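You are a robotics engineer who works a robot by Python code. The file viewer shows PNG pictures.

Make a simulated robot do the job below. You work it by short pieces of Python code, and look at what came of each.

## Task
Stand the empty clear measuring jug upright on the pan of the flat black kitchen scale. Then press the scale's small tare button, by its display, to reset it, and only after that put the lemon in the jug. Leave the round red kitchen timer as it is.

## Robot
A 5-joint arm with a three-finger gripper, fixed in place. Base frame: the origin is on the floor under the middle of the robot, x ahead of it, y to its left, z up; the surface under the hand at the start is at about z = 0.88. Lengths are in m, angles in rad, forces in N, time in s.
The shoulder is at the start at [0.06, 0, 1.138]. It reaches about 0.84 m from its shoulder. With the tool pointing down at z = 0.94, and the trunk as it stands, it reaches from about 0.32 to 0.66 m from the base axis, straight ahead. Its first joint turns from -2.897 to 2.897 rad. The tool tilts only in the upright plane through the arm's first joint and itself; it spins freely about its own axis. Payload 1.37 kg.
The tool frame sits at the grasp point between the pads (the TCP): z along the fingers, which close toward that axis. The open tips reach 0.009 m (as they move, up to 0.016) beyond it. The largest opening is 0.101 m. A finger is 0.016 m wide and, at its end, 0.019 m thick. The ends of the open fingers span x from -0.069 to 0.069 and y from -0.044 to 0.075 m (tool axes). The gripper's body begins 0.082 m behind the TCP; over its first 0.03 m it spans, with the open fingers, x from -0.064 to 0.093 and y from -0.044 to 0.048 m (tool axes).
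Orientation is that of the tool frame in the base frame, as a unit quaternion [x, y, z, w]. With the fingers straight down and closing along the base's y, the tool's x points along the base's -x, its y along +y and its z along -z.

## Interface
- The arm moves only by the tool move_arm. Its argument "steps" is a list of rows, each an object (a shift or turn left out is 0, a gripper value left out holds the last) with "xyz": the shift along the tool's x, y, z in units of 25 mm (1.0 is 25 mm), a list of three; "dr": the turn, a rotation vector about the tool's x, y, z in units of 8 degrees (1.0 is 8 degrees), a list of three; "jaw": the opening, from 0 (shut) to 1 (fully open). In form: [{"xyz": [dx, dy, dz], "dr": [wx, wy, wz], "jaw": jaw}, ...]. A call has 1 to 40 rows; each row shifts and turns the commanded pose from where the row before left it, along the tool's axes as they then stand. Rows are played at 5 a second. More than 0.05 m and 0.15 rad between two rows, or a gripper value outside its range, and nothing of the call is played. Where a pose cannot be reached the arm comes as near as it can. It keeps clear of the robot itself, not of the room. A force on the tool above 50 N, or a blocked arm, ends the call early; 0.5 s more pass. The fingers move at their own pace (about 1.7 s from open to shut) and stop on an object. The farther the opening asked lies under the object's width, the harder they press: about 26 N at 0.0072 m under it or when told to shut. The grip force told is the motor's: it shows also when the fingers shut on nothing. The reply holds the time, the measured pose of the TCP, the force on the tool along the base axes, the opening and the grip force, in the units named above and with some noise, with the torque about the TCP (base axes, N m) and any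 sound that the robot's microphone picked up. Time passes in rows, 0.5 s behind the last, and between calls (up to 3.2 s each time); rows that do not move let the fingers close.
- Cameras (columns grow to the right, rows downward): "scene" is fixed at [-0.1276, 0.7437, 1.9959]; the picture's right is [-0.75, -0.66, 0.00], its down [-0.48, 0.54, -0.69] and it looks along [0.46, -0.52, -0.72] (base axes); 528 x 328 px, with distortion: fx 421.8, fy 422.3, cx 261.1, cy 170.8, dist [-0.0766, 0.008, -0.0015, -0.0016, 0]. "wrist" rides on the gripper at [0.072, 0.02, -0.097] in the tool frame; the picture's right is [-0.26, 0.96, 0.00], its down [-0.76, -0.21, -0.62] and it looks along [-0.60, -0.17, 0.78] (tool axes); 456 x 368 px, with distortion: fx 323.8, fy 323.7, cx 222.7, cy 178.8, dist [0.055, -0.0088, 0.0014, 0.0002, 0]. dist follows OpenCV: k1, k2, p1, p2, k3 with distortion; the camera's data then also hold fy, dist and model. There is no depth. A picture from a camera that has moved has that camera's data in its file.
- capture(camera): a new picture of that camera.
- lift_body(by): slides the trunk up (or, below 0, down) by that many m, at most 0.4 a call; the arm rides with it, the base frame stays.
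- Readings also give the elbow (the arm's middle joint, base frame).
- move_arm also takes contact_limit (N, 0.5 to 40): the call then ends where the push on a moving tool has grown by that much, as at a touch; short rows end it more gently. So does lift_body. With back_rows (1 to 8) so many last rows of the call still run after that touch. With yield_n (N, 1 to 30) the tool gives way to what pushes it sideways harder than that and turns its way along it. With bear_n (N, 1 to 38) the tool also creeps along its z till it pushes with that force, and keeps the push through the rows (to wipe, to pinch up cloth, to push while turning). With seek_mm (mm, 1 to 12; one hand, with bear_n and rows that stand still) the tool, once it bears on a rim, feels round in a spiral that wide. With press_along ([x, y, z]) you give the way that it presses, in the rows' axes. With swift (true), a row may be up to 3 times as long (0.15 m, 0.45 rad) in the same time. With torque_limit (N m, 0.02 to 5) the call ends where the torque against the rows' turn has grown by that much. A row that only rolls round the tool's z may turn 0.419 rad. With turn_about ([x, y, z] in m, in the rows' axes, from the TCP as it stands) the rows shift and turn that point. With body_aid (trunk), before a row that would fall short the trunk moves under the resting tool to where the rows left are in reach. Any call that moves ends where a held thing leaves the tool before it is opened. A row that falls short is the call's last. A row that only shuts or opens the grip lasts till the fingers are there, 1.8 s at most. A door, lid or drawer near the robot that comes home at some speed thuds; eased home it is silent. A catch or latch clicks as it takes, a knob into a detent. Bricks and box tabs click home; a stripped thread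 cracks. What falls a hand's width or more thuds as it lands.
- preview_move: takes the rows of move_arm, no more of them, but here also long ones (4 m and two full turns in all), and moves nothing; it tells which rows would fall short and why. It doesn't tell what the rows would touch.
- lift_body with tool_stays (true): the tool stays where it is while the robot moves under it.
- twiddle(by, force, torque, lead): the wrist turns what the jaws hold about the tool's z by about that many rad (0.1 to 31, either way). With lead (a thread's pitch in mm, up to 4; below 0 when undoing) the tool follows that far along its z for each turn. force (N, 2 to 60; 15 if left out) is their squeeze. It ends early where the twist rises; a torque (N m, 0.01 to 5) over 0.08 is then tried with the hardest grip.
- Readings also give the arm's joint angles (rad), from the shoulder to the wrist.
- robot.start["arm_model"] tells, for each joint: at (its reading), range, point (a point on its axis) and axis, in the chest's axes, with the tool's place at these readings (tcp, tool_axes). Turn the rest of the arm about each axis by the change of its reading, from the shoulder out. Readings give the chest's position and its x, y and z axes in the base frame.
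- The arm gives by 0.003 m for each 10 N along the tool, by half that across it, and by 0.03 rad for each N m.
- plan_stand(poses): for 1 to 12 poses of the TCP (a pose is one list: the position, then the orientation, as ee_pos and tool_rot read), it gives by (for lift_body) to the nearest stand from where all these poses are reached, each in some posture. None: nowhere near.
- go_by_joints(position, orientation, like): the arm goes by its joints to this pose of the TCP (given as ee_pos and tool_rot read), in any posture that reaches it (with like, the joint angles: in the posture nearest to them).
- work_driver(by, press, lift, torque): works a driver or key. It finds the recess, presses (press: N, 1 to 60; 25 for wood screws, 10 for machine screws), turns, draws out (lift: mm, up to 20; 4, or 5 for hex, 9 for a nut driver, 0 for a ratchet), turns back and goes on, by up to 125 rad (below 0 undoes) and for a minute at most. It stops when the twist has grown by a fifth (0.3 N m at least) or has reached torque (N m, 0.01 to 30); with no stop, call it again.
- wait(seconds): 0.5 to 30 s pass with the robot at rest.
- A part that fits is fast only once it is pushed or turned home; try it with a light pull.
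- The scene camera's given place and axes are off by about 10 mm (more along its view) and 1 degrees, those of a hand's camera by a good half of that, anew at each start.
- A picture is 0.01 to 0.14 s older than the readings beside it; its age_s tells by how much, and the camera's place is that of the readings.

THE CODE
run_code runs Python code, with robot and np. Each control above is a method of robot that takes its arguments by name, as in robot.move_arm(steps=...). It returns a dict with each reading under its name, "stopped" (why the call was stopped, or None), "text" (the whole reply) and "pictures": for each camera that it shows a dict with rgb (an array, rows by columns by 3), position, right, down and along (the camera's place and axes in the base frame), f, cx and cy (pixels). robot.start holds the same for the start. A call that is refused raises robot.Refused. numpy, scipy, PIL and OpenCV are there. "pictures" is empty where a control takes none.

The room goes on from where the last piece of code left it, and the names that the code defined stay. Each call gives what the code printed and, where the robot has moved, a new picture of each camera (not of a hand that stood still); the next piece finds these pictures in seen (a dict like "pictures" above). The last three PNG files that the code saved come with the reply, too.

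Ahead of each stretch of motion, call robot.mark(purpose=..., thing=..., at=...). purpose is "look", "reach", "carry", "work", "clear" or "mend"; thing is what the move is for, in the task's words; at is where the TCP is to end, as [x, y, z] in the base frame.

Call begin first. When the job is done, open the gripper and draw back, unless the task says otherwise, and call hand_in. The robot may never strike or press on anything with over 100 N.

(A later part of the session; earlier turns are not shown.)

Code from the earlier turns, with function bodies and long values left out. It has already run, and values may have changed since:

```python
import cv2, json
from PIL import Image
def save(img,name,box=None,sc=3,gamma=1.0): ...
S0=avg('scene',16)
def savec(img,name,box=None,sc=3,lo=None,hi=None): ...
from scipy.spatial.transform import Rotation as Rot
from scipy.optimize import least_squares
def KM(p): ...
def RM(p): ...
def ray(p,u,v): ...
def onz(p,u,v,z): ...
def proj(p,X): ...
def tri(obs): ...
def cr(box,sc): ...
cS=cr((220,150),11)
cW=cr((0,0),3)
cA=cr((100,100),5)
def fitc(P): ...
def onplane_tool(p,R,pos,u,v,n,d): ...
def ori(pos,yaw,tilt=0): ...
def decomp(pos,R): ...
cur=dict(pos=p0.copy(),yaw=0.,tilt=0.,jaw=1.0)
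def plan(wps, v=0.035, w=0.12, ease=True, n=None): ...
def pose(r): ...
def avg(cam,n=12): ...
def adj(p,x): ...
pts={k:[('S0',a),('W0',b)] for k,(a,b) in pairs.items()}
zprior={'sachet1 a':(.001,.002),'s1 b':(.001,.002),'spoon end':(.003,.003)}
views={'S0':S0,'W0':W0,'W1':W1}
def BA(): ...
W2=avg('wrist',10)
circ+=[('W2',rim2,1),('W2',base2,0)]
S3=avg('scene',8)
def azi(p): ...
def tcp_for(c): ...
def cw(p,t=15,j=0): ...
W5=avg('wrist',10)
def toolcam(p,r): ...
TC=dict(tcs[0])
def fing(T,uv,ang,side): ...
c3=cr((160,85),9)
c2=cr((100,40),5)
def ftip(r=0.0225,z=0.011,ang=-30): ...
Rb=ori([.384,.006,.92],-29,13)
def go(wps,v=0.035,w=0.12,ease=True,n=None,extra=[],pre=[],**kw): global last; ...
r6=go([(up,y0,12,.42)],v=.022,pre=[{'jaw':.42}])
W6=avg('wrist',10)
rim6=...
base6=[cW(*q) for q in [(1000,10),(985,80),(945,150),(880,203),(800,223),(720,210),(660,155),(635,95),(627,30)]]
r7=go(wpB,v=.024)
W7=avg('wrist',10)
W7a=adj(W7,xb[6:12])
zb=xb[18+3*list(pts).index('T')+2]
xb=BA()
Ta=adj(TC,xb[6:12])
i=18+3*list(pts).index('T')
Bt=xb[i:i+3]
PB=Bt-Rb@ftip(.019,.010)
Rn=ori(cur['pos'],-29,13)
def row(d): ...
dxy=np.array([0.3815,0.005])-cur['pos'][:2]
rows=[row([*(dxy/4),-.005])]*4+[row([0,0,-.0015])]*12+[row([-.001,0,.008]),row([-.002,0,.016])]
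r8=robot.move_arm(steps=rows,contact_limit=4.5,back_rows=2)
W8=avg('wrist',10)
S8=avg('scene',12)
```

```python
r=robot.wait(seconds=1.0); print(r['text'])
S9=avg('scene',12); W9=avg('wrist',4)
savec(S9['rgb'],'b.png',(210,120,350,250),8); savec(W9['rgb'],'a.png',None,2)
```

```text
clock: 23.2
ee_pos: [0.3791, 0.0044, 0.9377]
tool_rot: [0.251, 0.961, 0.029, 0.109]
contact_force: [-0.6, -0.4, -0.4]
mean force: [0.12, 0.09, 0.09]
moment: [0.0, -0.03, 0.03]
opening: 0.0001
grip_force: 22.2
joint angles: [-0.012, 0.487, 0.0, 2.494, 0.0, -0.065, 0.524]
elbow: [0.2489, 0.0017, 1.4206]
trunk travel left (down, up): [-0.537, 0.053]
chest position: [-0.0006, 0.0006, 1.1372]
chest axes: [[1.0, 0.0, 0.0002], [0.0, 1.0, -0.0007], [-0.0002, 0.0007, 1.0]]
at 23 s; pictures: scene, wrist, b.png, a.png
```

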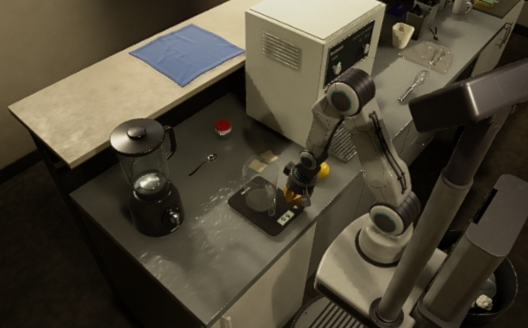

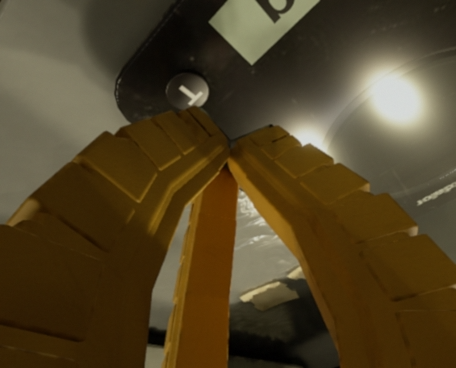

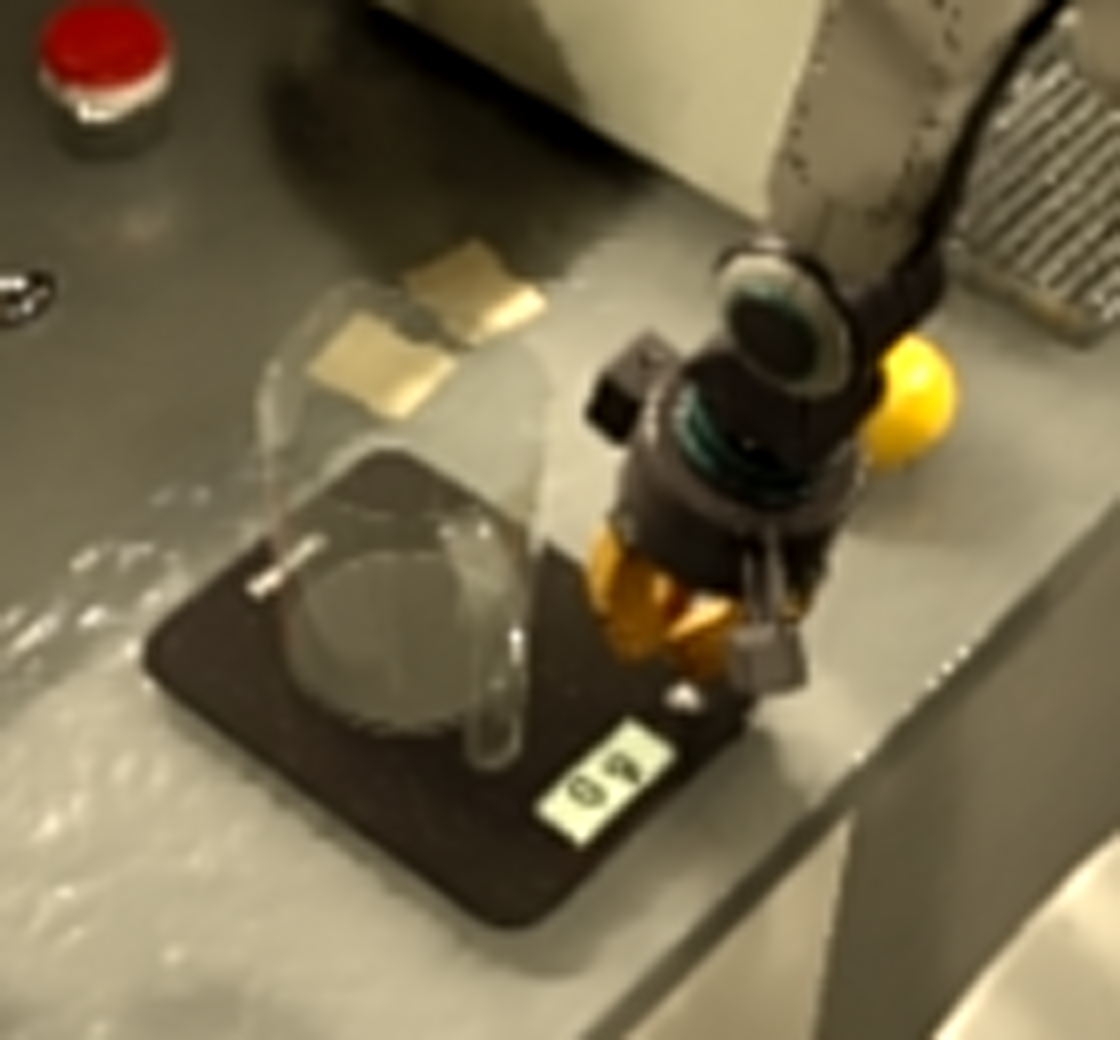

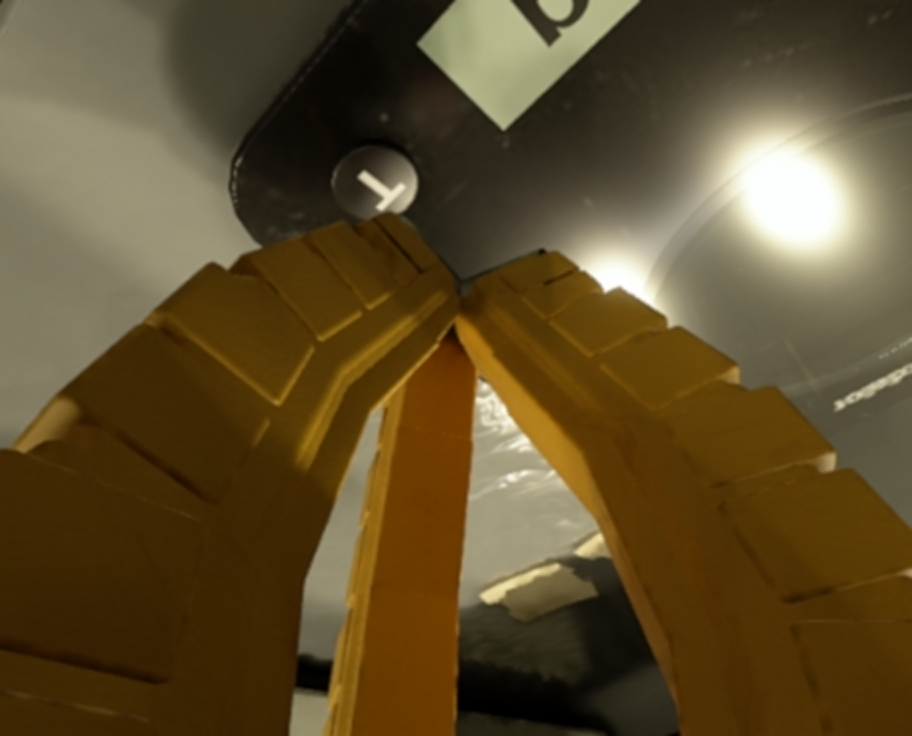

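```python
sym=[(c3(*a),c3(*b)) for a,b in [((540,410),(745,475)),((470,365),(875,455)),((415,405),(955,530)),((335,485),(1070,645)),((185,590),(1285,825))]]+\
    [(c2(*a),c2(*b)) for a,b in [((378,240),(1015,400)),((320,203),(1090,390)),((292,245),(1130,440)),((252,290),(1180,510)),((187,385),(1255,630))]]+\
    [(cW(*a),cW(*b)) for a,b in [((405,600),(1080,727)),((320,755),(1195,903)),((312,555),(1175,725)),((248,742),(1250,915))]]
def BA2():
    names=list(pts); X0=[tri([(views[v],*uv) for v,uv in pts[k]])[0] for k in names]; wn=[k for k in views if k[0]=='W']
    n0=18+3*len(names); x0=np.r_[np.zeros(12),.88,.519,.295,.049,.06,1.025,np.ravel(X0),np.zeros(6*len(wn)),.008]
    def res(x):
        V={k:adj(p,x[:6] if k[0]=='S' else x[6:12]+x[n0+6*wn.index(k):n0+6*wn.index(k)+6]) for k,p in views.items()}
        o=list(x[:3]/[.007,.007,.014])+list(x[3:6]/.012)+list(x[6:9]/[.004,.004,.006])+list(x[9:12]/.007)+[(x[12]-.88)/.003]
        o+=list((x[n0:-1].reshape(-1,6)/([.001]*3+[.002]*3)).ravel())+[(x[-1]-.008)/.0005]
        T=adj(TC,x[6:12])
        for a,b in sym: o+=list((fing(T,a,-30,x[-1])-fing(T,b,90,-x[-1]))/.001)
        for i,k in enumerate(names):
            X=x[18+3*i:21+3*i]
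            for v,uv in pts[k]: o+=list((proj(V[v],X)[0]-uv)/.6)
            if k in zprior: o.append((X[2]-x[12]-zprior[k][0])/zprior[k][1])
        for v,qs,t in circ:
            z=x[17] if t else x[12]+.003
            for q in qs:
                X=onz(V[v],*q,z); o.append((np.linalg.norm(X[:2]-x[13:15])-x[15+t])/(np.linalg.norm(X-V[v]['position'])/V[v]['f']))
        BA2.V=V
        return np.array(o)
    R=least_squares(res,x0,x_scale=.01,loss='soft_l1'); res(R.x); sd=np.sqrt(np.diag(np.linalg.inv(R.jac.T@R.jac)))
    print('cost',R.cost,len(R.fun));print('S',R.x[:6],'W',R.x[6:12],sd[6:12]);print('table,jug',R.x[12:18],sd[12:18],R.x[-1])
    for i,k in enumerate(names):
        if k in('T','d1','d2','logo','nip'): print(k,R.x[18+3*i:21+3*i],sd[18+3*i:21+3*i])
    return R.x
xb=BA2(); Ta=adj(TC,xb[6:12]); V=BA2.V; Sa=V['S0']
print('half-open right finger')
for q in [(872,395),(880,450),(945,610),(1000,740),(905,358),(1033,324),(1053,327),(1110,390),(1205,465),(1292,565),(1335,590)]: print(q,fing(Ta,cW(*q),90,-.008))
print('open',[fing(Ta,cW(*q),90,-.008) for q in [(1198,325),(1250,312),(1365,298)]])
print('jug',fitc([onz(V['W6'],*q,.901) for q in base6]),fitc([onz(V['W6'],*q,xb[17]+.018) for q in rim6[:8]]))
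# lemon outline
def lemon_pts(img,box):
    a=img[box[1]:box[3],box[0]:box[2]]; a=cv2.resize(a,None,fx=4,fy=4,interpolation=cv2.INTER_CUBIC)
    m=((a[...,0]-a[...,2])/(a[...,0]+1)>0.55).astype(np.uint8); c=max(cv2.findContours(m,cv2.RETR_EXTERNAL,cv2.CHAIN_APPROX_NONE)[0],key=len)[:,0]
    return (c[::6]+.5)/4-.5+box[:2]
lS=lemon_pts(S0['rgb'],(303,156,335,185))
lW=[cW(*q) for q in [(505,614),(470,628),(447,662),(432,745),(450,785),(487,801),(525,792)]]
def ellfit(obs,x0):
    def res(x):
        M=np.diag([1/x[4],1/x[5],1/x[5]])@Rot.from_euler('z',-x[3]).as_matrix(); o=[(x[2]-x[5]-xb[12])/.002]
        for p,qs in obs:
            O=M@(p['position']-x[:3]); px=np.linalg.norm(p['position']-x[:3])/p['f']
            for q in qs:
                d=M@ray(p,*q); d/=np.linalg.norm(d); o.append((np.linalg.norm(np.cross(O,d))-1)*.029/px/.6)
        return o
    R=least_squares(res,x0,loss='soft_l1',x_scale=.01); return R.x,R.cost
L,c=ellfit([(Sa,lS),(V['W6'],lW)],[.405,-.178,.907,1.2,.034,.026]); print('lemon',L,np.degrees(L[3]),c)
print('dispenser corner',onz(V['W6'],*cW(700,790),.888),onz(Sa,*cA(1058,250),.888),'tray',onz(Sa,*cA(1228,312),.885),onz(Sa,*cA(1100,238),.885))
savec(S9['rgb'],'a.png',(235,0,400,190),6); savec(S3['rgb'],'b.png',(235,0,400,190),6)
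```

```text
cost 21.106422707894694 270
S [ 0.0015  0.0004  0.0011 -0.0042  0.0041 -0.0054] W [ 0.0011  0.0017  0.0068  0.0028 -0.0092 -0.0027] [0.0004 0.002  0.0027 0.003  0.0032 0.0027]
table,jug [0.8806 0.5194 0.2883 0.0483 0.0587 1.0252] [0.0027 0.0014 0.0011 0.0004 0.0005 0.0028] 0.007983781341722184
logo [0.5404 0.0608 0.8981] [0.0017 0.0014 0.0031]
T [0.365  0.0049 0.9   ] [0.0012 0.0012 0.0035]
d1 [0.3526 0.03   0.8987] [0.0012 0.0011 0.0036]
d2 [0.3771 0.0296 0.8978] [0.0011 0.0011 0.0035]
nip [ 0.4159 -0.1347  0.9047] [0.0021 0.0067 0.008 ]
half-open right finger
(872, 395) [0.0251 0.0042]
(880, 450) [ 0.0243 -0.0067]
(945, 610) [ 0.0256 -0.0314]
(1000, 740) [ 0.0265 -0.0453]
(905, 358) [0.0299 0.0105]
(1033, 324) [0.0443 0.0112]
(1053, 327) [0.046  0.0096]
(1110, 390) [ 0.0472 -0.0051]
(1205, 465) [ 0.0502 -0.0196]
(1292, 565) [ 0.0508 -0.0334]
(1335, 590) [ 0.0522 -0.0366]
open [array([0.0584, 0.0031]), array([0.0634, 0.0032]), array([0.0726, 0.0009])]
jug (array([0.4737, 0.0594]), np.float64(0.04898005370986203), np.float64(0.0006992490060853381)) (array([0.4729, 0.0613]), np.float64(0.05867173123584858), np.float64(0.00042071495045324897))
lemon [ 0.4066 -0.1791  0.9048  1.2862  0.0409  0.0303] 73.69638085743284 7.995242655451381
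dispenser corner [ 0.4995 -0.2619  0.888 ] [ 0.4996 -0.2613  0.888 ] tray [ 0.3664 -0.2959  0.885 ] [ 0.4853 -0.2966  0.885 ]
at 23 s; pictures: a.png, b.png
```

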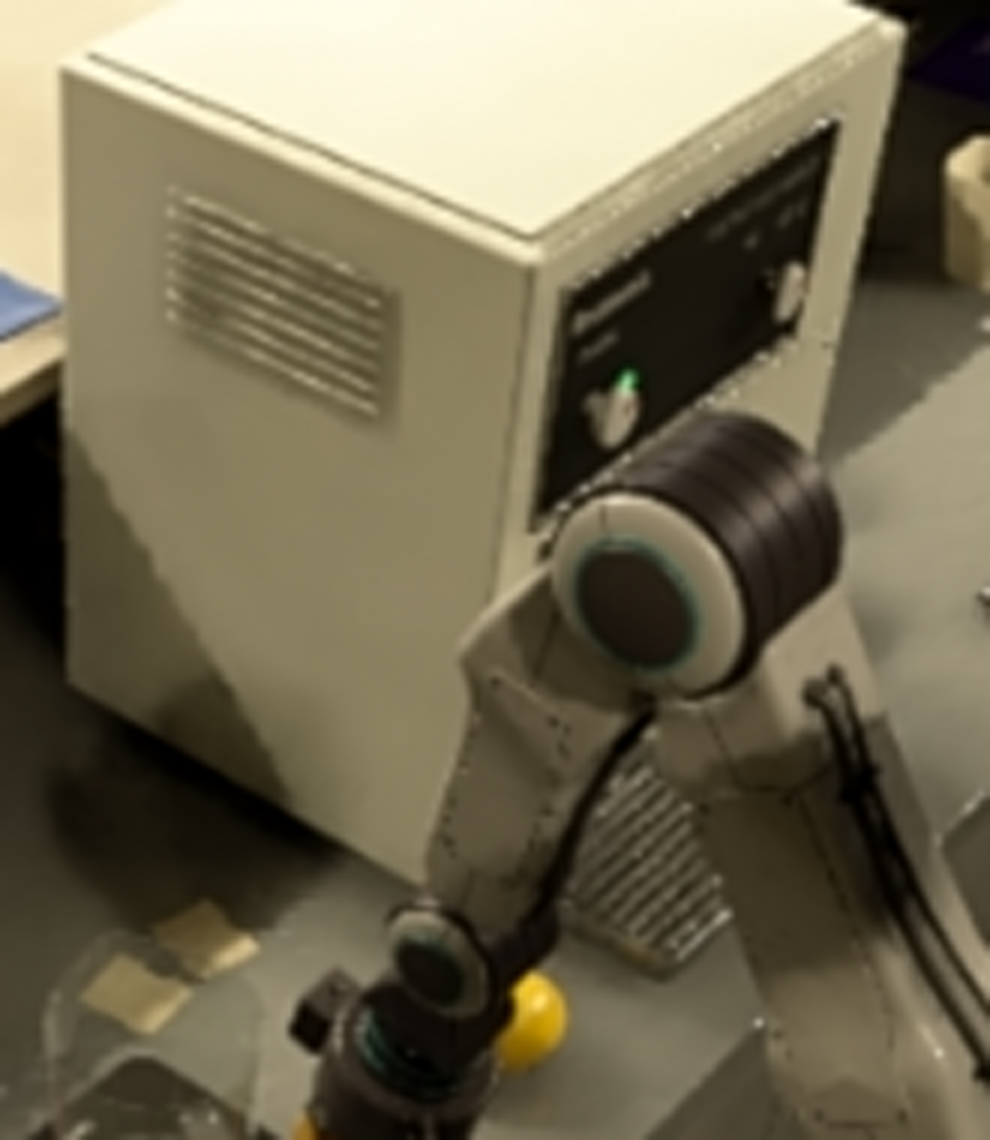

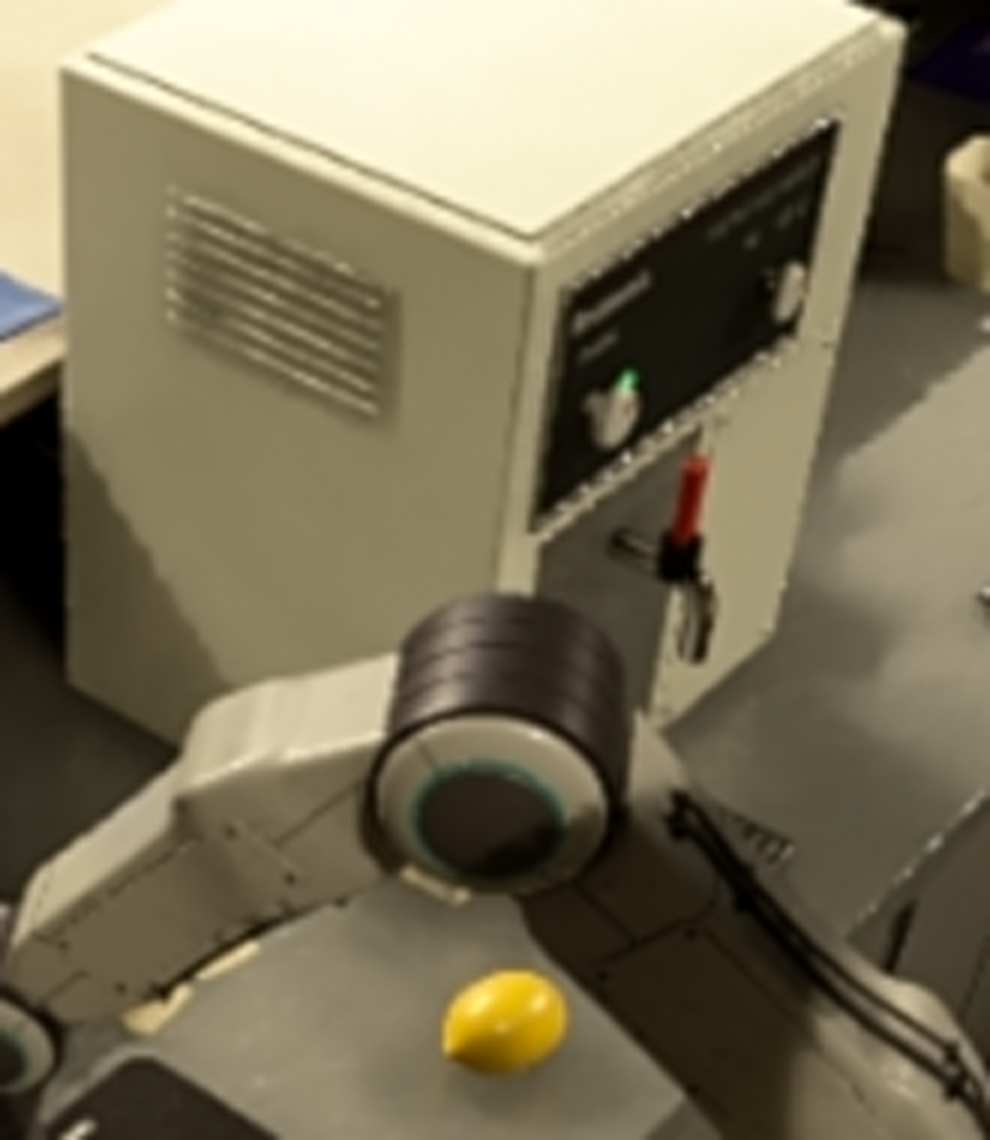

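```python
cur['pos']=np.array([0.3788,0.0048,0.938])
robot.mark(purpose='reach',thing='lemon',at=[0.4066,-0.179,0.927])
wp=[([0.382,-0.05,0.972],-33,10,.4),([0.404,-0.170,0.985],-46,0,.92)]
rows,P=plan(wp,v=.032); print(robot.preview_move(steps=rows)['text'])
r10=go(wp,v=.032)
W10=avg('wrist',10); S10=avg('scene',12)
savec(W10['rgb'],'a.png',None,3); savec(S10['rgb'],'b.png',(210,110,350,250),8)
```

```text
every row is in reach
clock: 25.3
ee_pos: [0.4022, -0.172, 0.9823]
tool_rot: [0.391, 0.92, -0.001, 0.001]
contact_force: [0.2, 0.1, -0.2]
moment: [0.02, -0.01, -0.02]
opening: 0.0909
grip_force: 1.4
joint angles: [0.464, 0.532, 0.0, 1.991, 0.0, 0.616, 0.339]
elbow: [0.2397, -0.0926, 1.4092]
joints allow a turn about the tool's z of: [2.618, -3.316]
trunk travel left (down, up): [-0.537, 0.053]
chest position: [0.0001, 0.0006, 1.1384]
chest axes: [[1.0, 0.0, 0.0001], [0.0, 1.0, -0.0002], [-0.0001, 0.0002, 1.0]]
err [-0.0018 -0.002  -0.0027] yaw,tilt (np.float64(-46.0508386002376), np.float64(0.1214913268001983)) stopped None
at 25 s; pictures: scene, wrist, a.png, b.png
```

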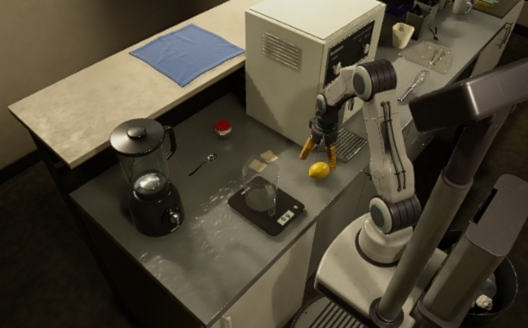

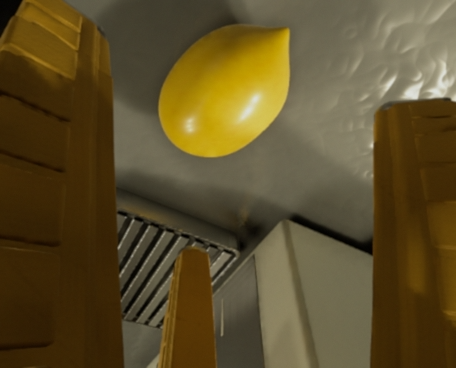

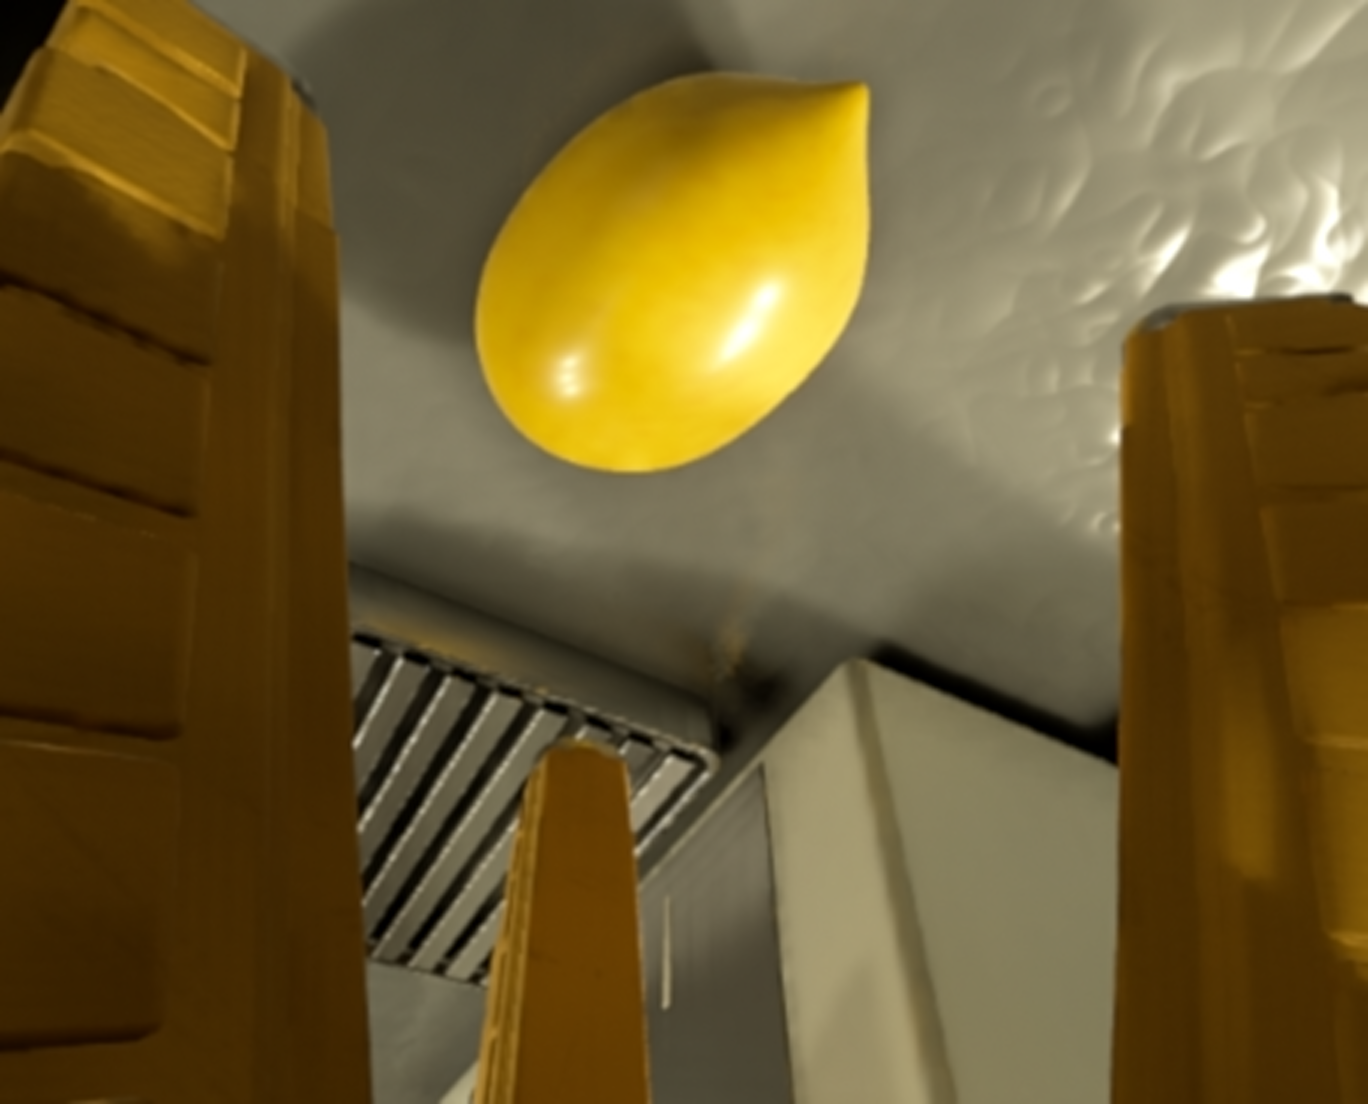

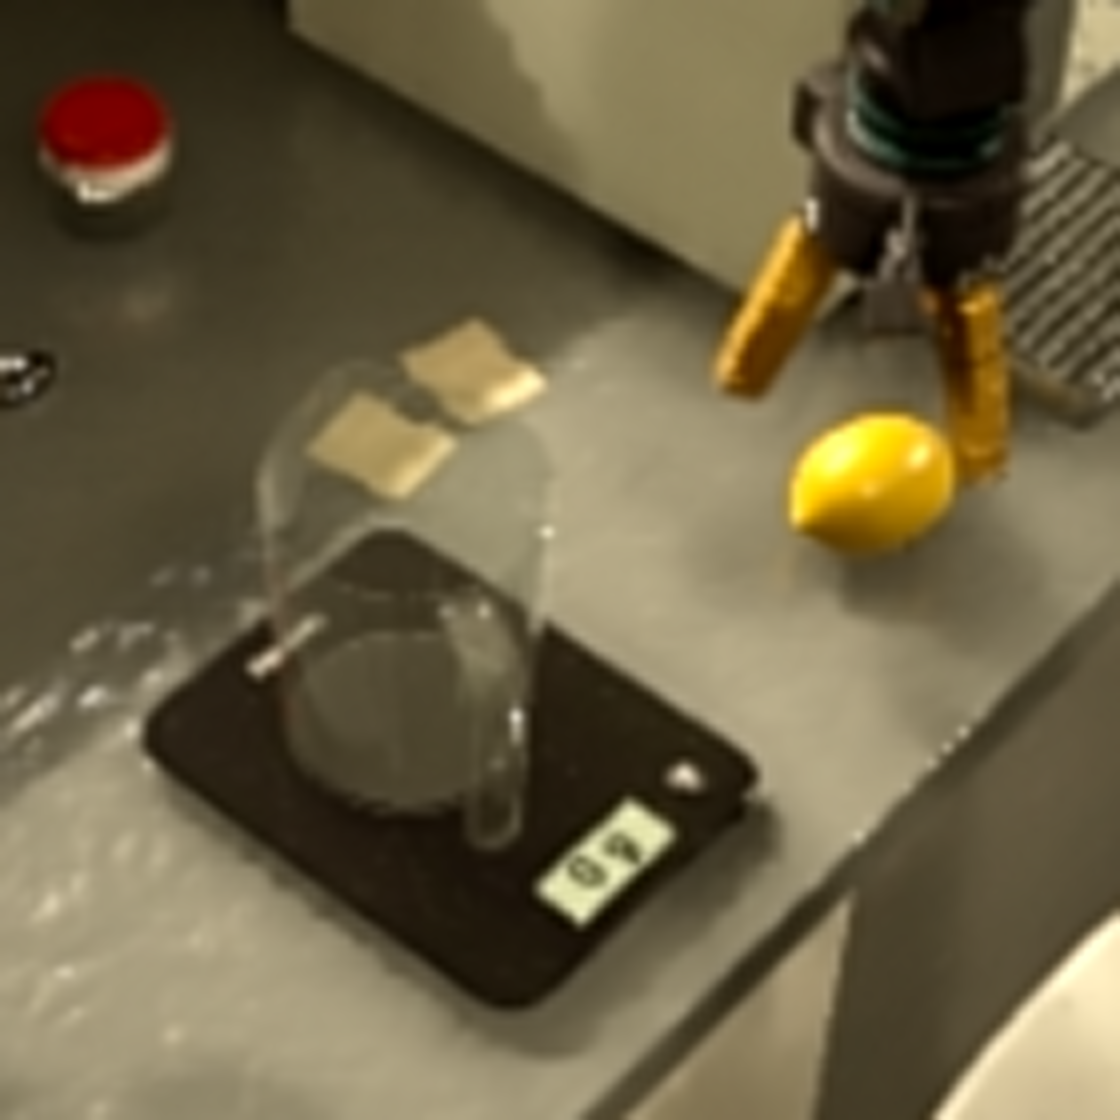

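```python
W10a=adj(W10,xb[6:12])
l10=lemon_pts(W10['rgb'],(145,12,305,170))[::5]
nipuv=np.array(cW(866,85)); l10b=[q for q in l10 if np.linalg.norm(q-nipuv)>38]
L,c=ellfit([(W10a,l10b),(V['W6'],lW)],[.405,-.178,.907,1.2,.034,.026]); print('lemon',L,np.degrees(L[3]),c,len(l10b))
L1,c=ellfit([(W10a,l10b)],[.405,-.178,.907,1.2,.034,.026]); print('lemon',L1,np.degrees(L1[3]),c,len(l10b))
print('nip',tri([(W10a,*nipuv),(V['W6'],*cW(543,619))]),onz(W10a,*nipuv,L1[2]))
print('corner',tri([(W10a,*cW(852,660)),(V['W6'],*cW(700,790))]))
from scipy.optimize import minimize
th=np.linspace(0,2*np.pi,1440)
def rgrip(a,b,ang,hw=.006):
    E=np.c_[a*np.cos(th),b*np.sin(th)]
    def rs(c):
        o=[]
        for k in range(3):
            t=np.radians(ang+120*k); er=np.array([np.cos(t),np.sin(t)]); et=np.array([-er[1],er[0]]); Q=E-c; o.append((Q@er-np.maximum(abs(Q@et)-hw,0)**2/.002).max())
        return np.array(o)
    x=least_squares(lambda x:rs(x[:2])-x[2],[0,0,.03],diff_step=None,x_scale=.001).x; return x
for ang in [0,10,20,30]: print(ang,rgrip(L1[4],L1[5],ang))
```

```text
lemon [ 0.4029 -0.1783  0.9061  1.2934  0.0398  0.0298] 74.1063926548222 27.05288172630004 43
lemon [-5291836.5826 -4584184.0978  9149501.9739        2.5729    22253.7139
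  9149501.0933] 147.416803518559 3.863576125695545e-13 43
nip (array([ 0.4152, -0.133 ,  0.9064]), [array([0.5, 0.5]), array([-0.3, -0.1])]) [-2489285.5537  1156357.8771  9149501.9739]
corner (array([ 0.494 , -0.2467,  0.899 ]), [array([0.3, 0.5]), array([-0.2, -0.2])])
0 [ -811.548      0.     15205.4412]
10 [  -1961.2097   -4245.7904 -253518.9519]
20 [     7441.3293     -5189.6117 -17937170.2724]
30 [ 12310.6755     -1.1202 274969.6149]
at 25 s; pictures: none, as the robot has not moved
```

```python
def ellfit3(obs,x0,zt):
    def res(x):
        M=np.diag([1/x[4],1/x[5],1/x[6]])@Rot.from_euler('z',-x[3]).as_matrix(); o=[(x[2]-x[6]-zt)/.0005,(x[5]-x[6])/.002]
        for p,qs in obs:
            O=M@(p['position']-x[:3]); px=np.linalg.norm(p['position']-np.array(x0[:3]))/p['f']
            for q in qs:
                d=M@ray(p,*q); d/=np.linalg.norm(d); o.append((np.linalg.norm(np.cross(O,d))-1)*.029/px/.8)
        return o
    R=least_squares(res,x0,x_scale=.01,bounds=(np.array(x0)-[.02,.02,.02,.5,.01,.01,.01],np.array(x0)+[.02,.02,.02,.5,.01,.01,.01])); return R.x,R.cost
for zt in [.877,.880]:
    for obs in ([(W10a,l10b)],[(W10a,l10b),(V['W6'],lW)]):
        L1,c=ellfit3(obs,[.405,-.178,.907,1.29,.038,.029,.029],zt); print(zt,L1,np.degrees(L1[3]),c)
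for ang in [0,10,20,30]: print(ang,rgrip(.039,.029,ang))
im=cv2.resize(W10['rgb'].astype(np.uint8),None,fx=3,fy=3,interpolation=cv2.INTER_CUBIC)
u,v=np.meshgrid(np.linspace(0,6.283,80),np.linspace(0,3.1416,40)); E=np.c_[(L1[4]*np.cos(v)).ravel(),(L1[5]*np.sin(v)*np.cos(u)).ravel(),(L1[6]*np.sin(v)*np.sin(u)).ravel()]
q=proj(W10a,Rot.from_euler('z',L1[3]).apply(E)+L1[:3]); cv2.polylines(im,[cv2.convexHull(((q+.5)*3).astype(np.int32))],True,(0,0,255),1)
Image.fromarray(im[:600,300:1100]).save('a.png')
savec(W6['rgb'],'b.png',(200,0,330,190),6); savec(W2['rgb'],'c.png',(200,0,350,190),6)
```

```text
0.877 [ 0.4027 -0.178   0.9069  1.2909  0.0396  0.0297  0.0299] 73.96544743229029 11.943808755913487
0.877 [ 0.4031 -0.1787  0.9058  1.3063  0.0401  0.03    0.0288] 74.84761650756398 27.740288292697244
0.88 [ 0.4022 -0.177   0.9095  1.2909  0.039   0.0293  0.0295] 73.96287012527284 11.94368063240376
0.88 [ 0.4029 -0.1782  0.9072  1.3173  0.0399  0.0299  0.0274] 75.47450206620965 29.168882823575718
0 [0.0053 0.     0.0337]
10 [0.0047 0.0022 0.0337]
20 [0.0029 0.004  0.0338]
30 [0.     0.0047 0.0337]
at 25 s; pictures: a.png, b.png, c.png
```

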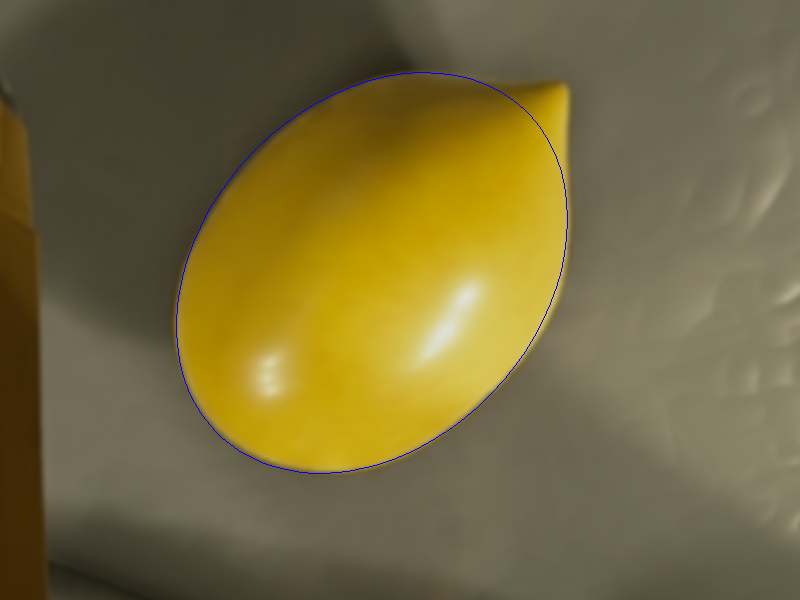

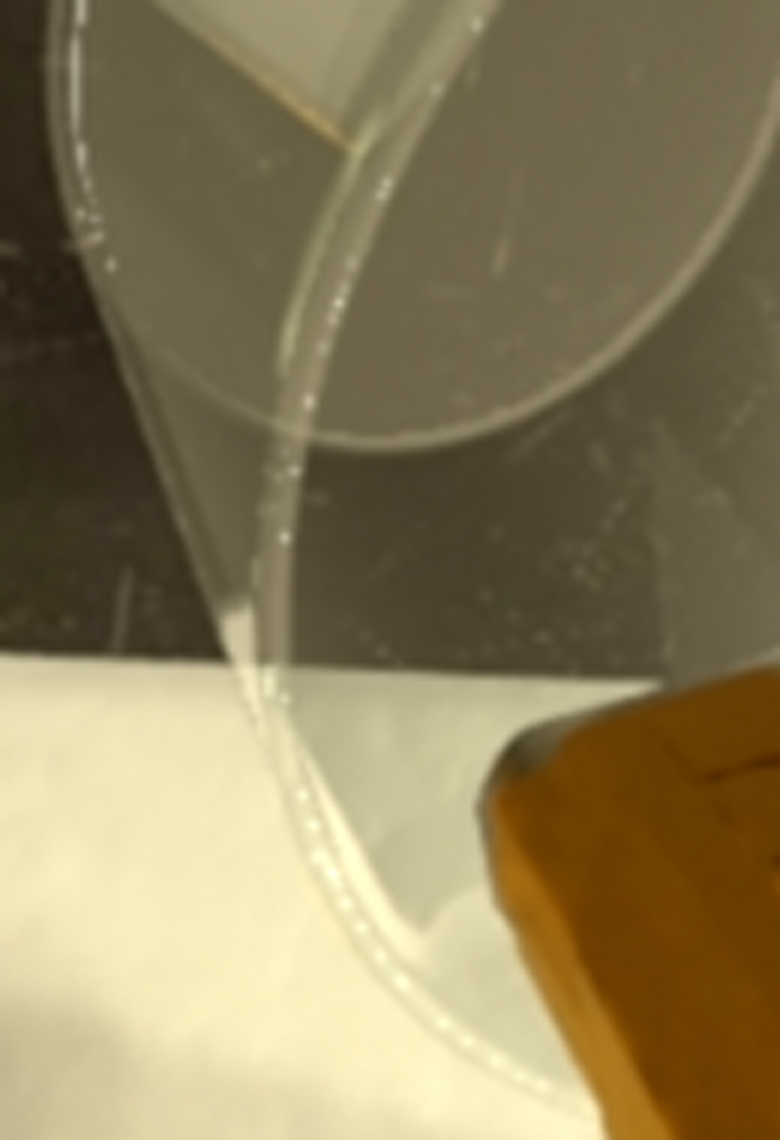

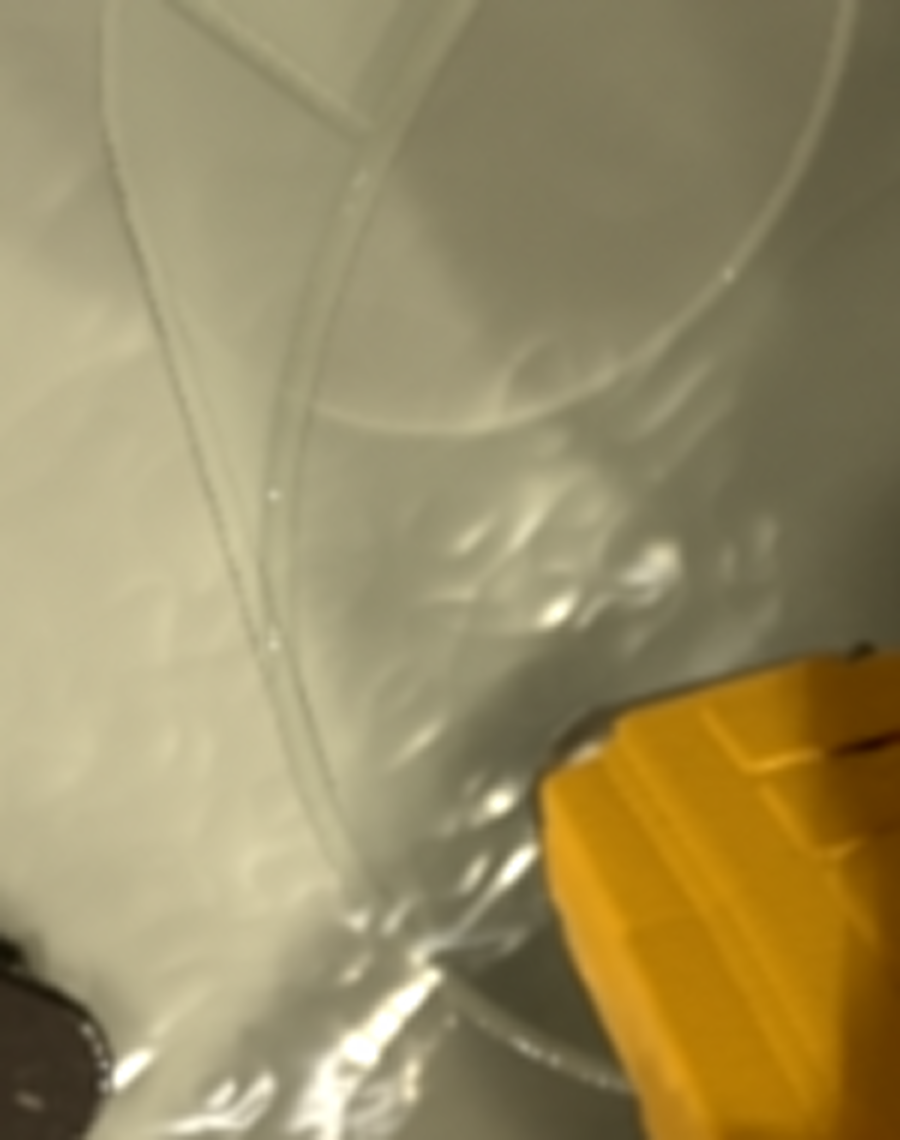

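```python
def tcp_cam(p):
    R=RM(p)@RM(TC).T; return np.array(p['position'])-R@TC['position']
for p,r in [(W6,r6),(W7,r7),(W8,r8),(W10,r10)]: print(tcp_cam(p),r['ee_pos'])
est=(tcp_cam(W10)+np.array(r10['ee_pos']))/2
cur['pos']=cur['pos']+0.7*(est-cur['pos']); print(cur['pos'])
GL=np.array([0.4068,-0.1792,0.9295])
robot.mark(purpose='reach',thing='lemon',at=GL.tolist())
r11=go([(GL,-46,0,.85)],v=.02,extra=[{'jaw':.48}])
W11=avg('wrist',8); S11=avg('scene',8); print(tcp_cam(W11))
savec(W11['rgb'],'a.png',None,3); savec(S11['rgb'],'b.png',(270,110,370,200),10)
```

```text
[0.4032 0.0355 1.0723] [0.4029, 0.0351, 1.0723]
[0.3824 0.006  0.9411] [0.3819, 0.0058, 0.941]
[0.3772 0.0036 0.9364] [0.3791, 0.0044, 0.9379]
[ 0.4022 -0.1728  0.9828] [0.4022, -0.172, 0.9823]
[ 0.4028 -0.1717  0.9833]
clock: 28.4
ee_pos: [0.4069, -0.1771, 0.9302]
tool_rot: [0.392, 0.92, 0.0, -0.001]
contact_force: [-1.5, 1.8, 2.8]
moment: [0.07, 0.04, -0.02]
opening: 0.0496
grip_force: 15.0
joint angles: [0.475, 0.668, 0.0, 1.986, 0.0, 0.489, 0.33]
elbow: [0.2704, -0.108, 1.3803]
joints allow a turn about the tool's z of: [2.618, -3.316]
trunk travel left (down, up): [-0.537, 0.053]
chest position: [-0.0001, 0.0008, 1.1384]
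chest axes: [[1.0, 0.0, 0.0002], [0.0, 1.0, -0.0003], [-0.0002, 0.0003, 1.0]]
err [0.0001 0.0021 0.0007] yaw,tilt (np.float64(-46.156450323979115), np.float64(-0.11432952727970597)) stopped None
[ 0.4071 -0.1791  0.9309]
at 28 s; pictures: scene, wrist, a.png, b.png
```

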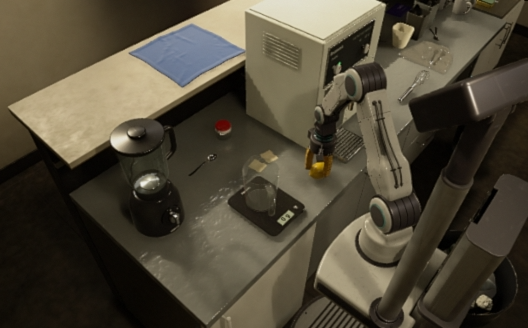

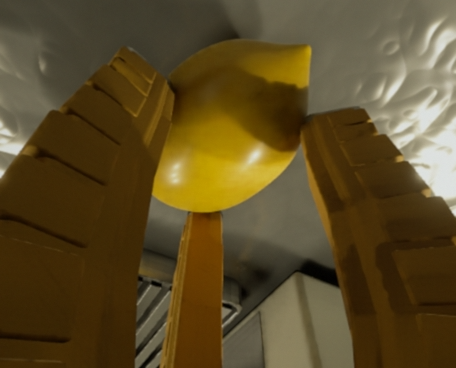

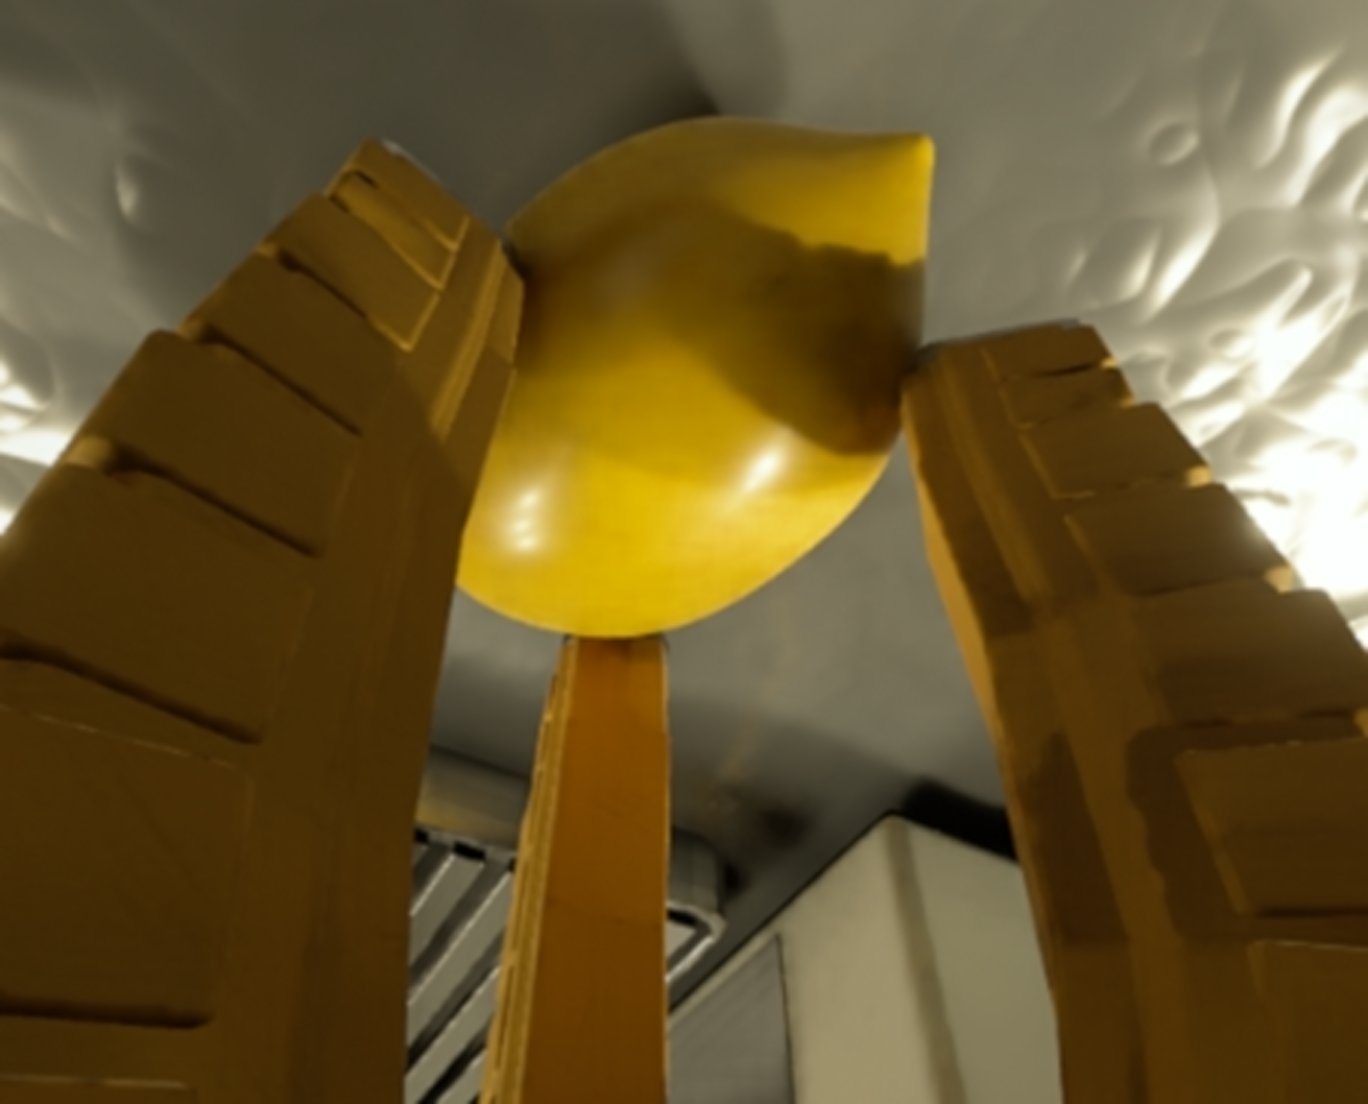

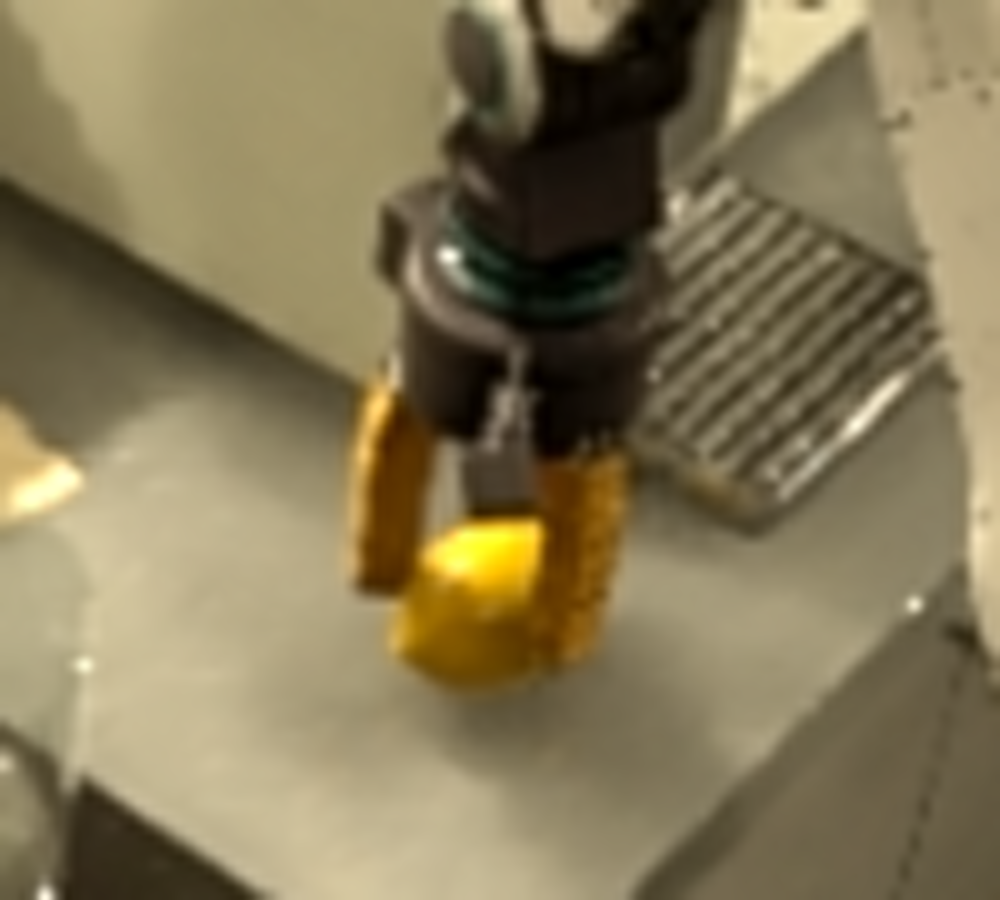

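```python
print([fing(Ta,cW(*q),90,-.008) for q in [(903,385),(1095,326),(1203,472),(1285,570),(1328,590)]],[fing(Ta,cW(*q),-30,.008) for q in [(523,285),(372,140)]])
robot.mark(purpose='carry',thing='lemon',at=[0.4733,0.0605,0.99])
r12=go([(GL+[0,0.002,.018],-46,0,.48)],v=.01,n=3)
W12=avg('wrist',8); S12=avg('scene',8)
savec(W12['rgb'],'a.png',None,3); savec(S12['rgb'],'b.png',(270,110,370,200),10)
```

```text
[array([0.0286, 0.0048]), array([0.0498, 0.0077]), array([ 0.0497, -0.0205]), array([ 0.0502, -0.0338]), array([ 0.0518, -0.0365])] [array([0.0302, 0.0051]), array([0.0495, 0.0079])]
clock: 30.1
ee_pos: [0.4065, -0.176, 0.9478]
tool_rot: [0.39, 0.921, 0.0, 0.0]
contact_force: [0.1, -0.6, -1.1]
moment: [-0.02, 0.03, -0.01]
opening: 0.0492
grip_force: 14.4
joint angles: [0.466, 0.623, 0.0, 1.986, 0.0, 0.532, 0.337]
elbow: [0.2614, -0.103, 1.3914]
joints allow a turn about the tool's z of: [2.618, -3.316]
trunk travel left (down, up): [-0.537, 0.053]
chest position: [0.0002, 0.0006, 1.1384]
chest axes: [[1.0, 0.0, 0.0], [0.0, 1.0, -0.0002], [0.0, 0.0002, 1.0]]
err [-0.0003  0.0012  0.0003] yaw,tilt (np.float64(-45.90072602025356), np.float64(0.0)) stopped None
at 30 s; pictures: scene, wrist, a.png, b.png
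```

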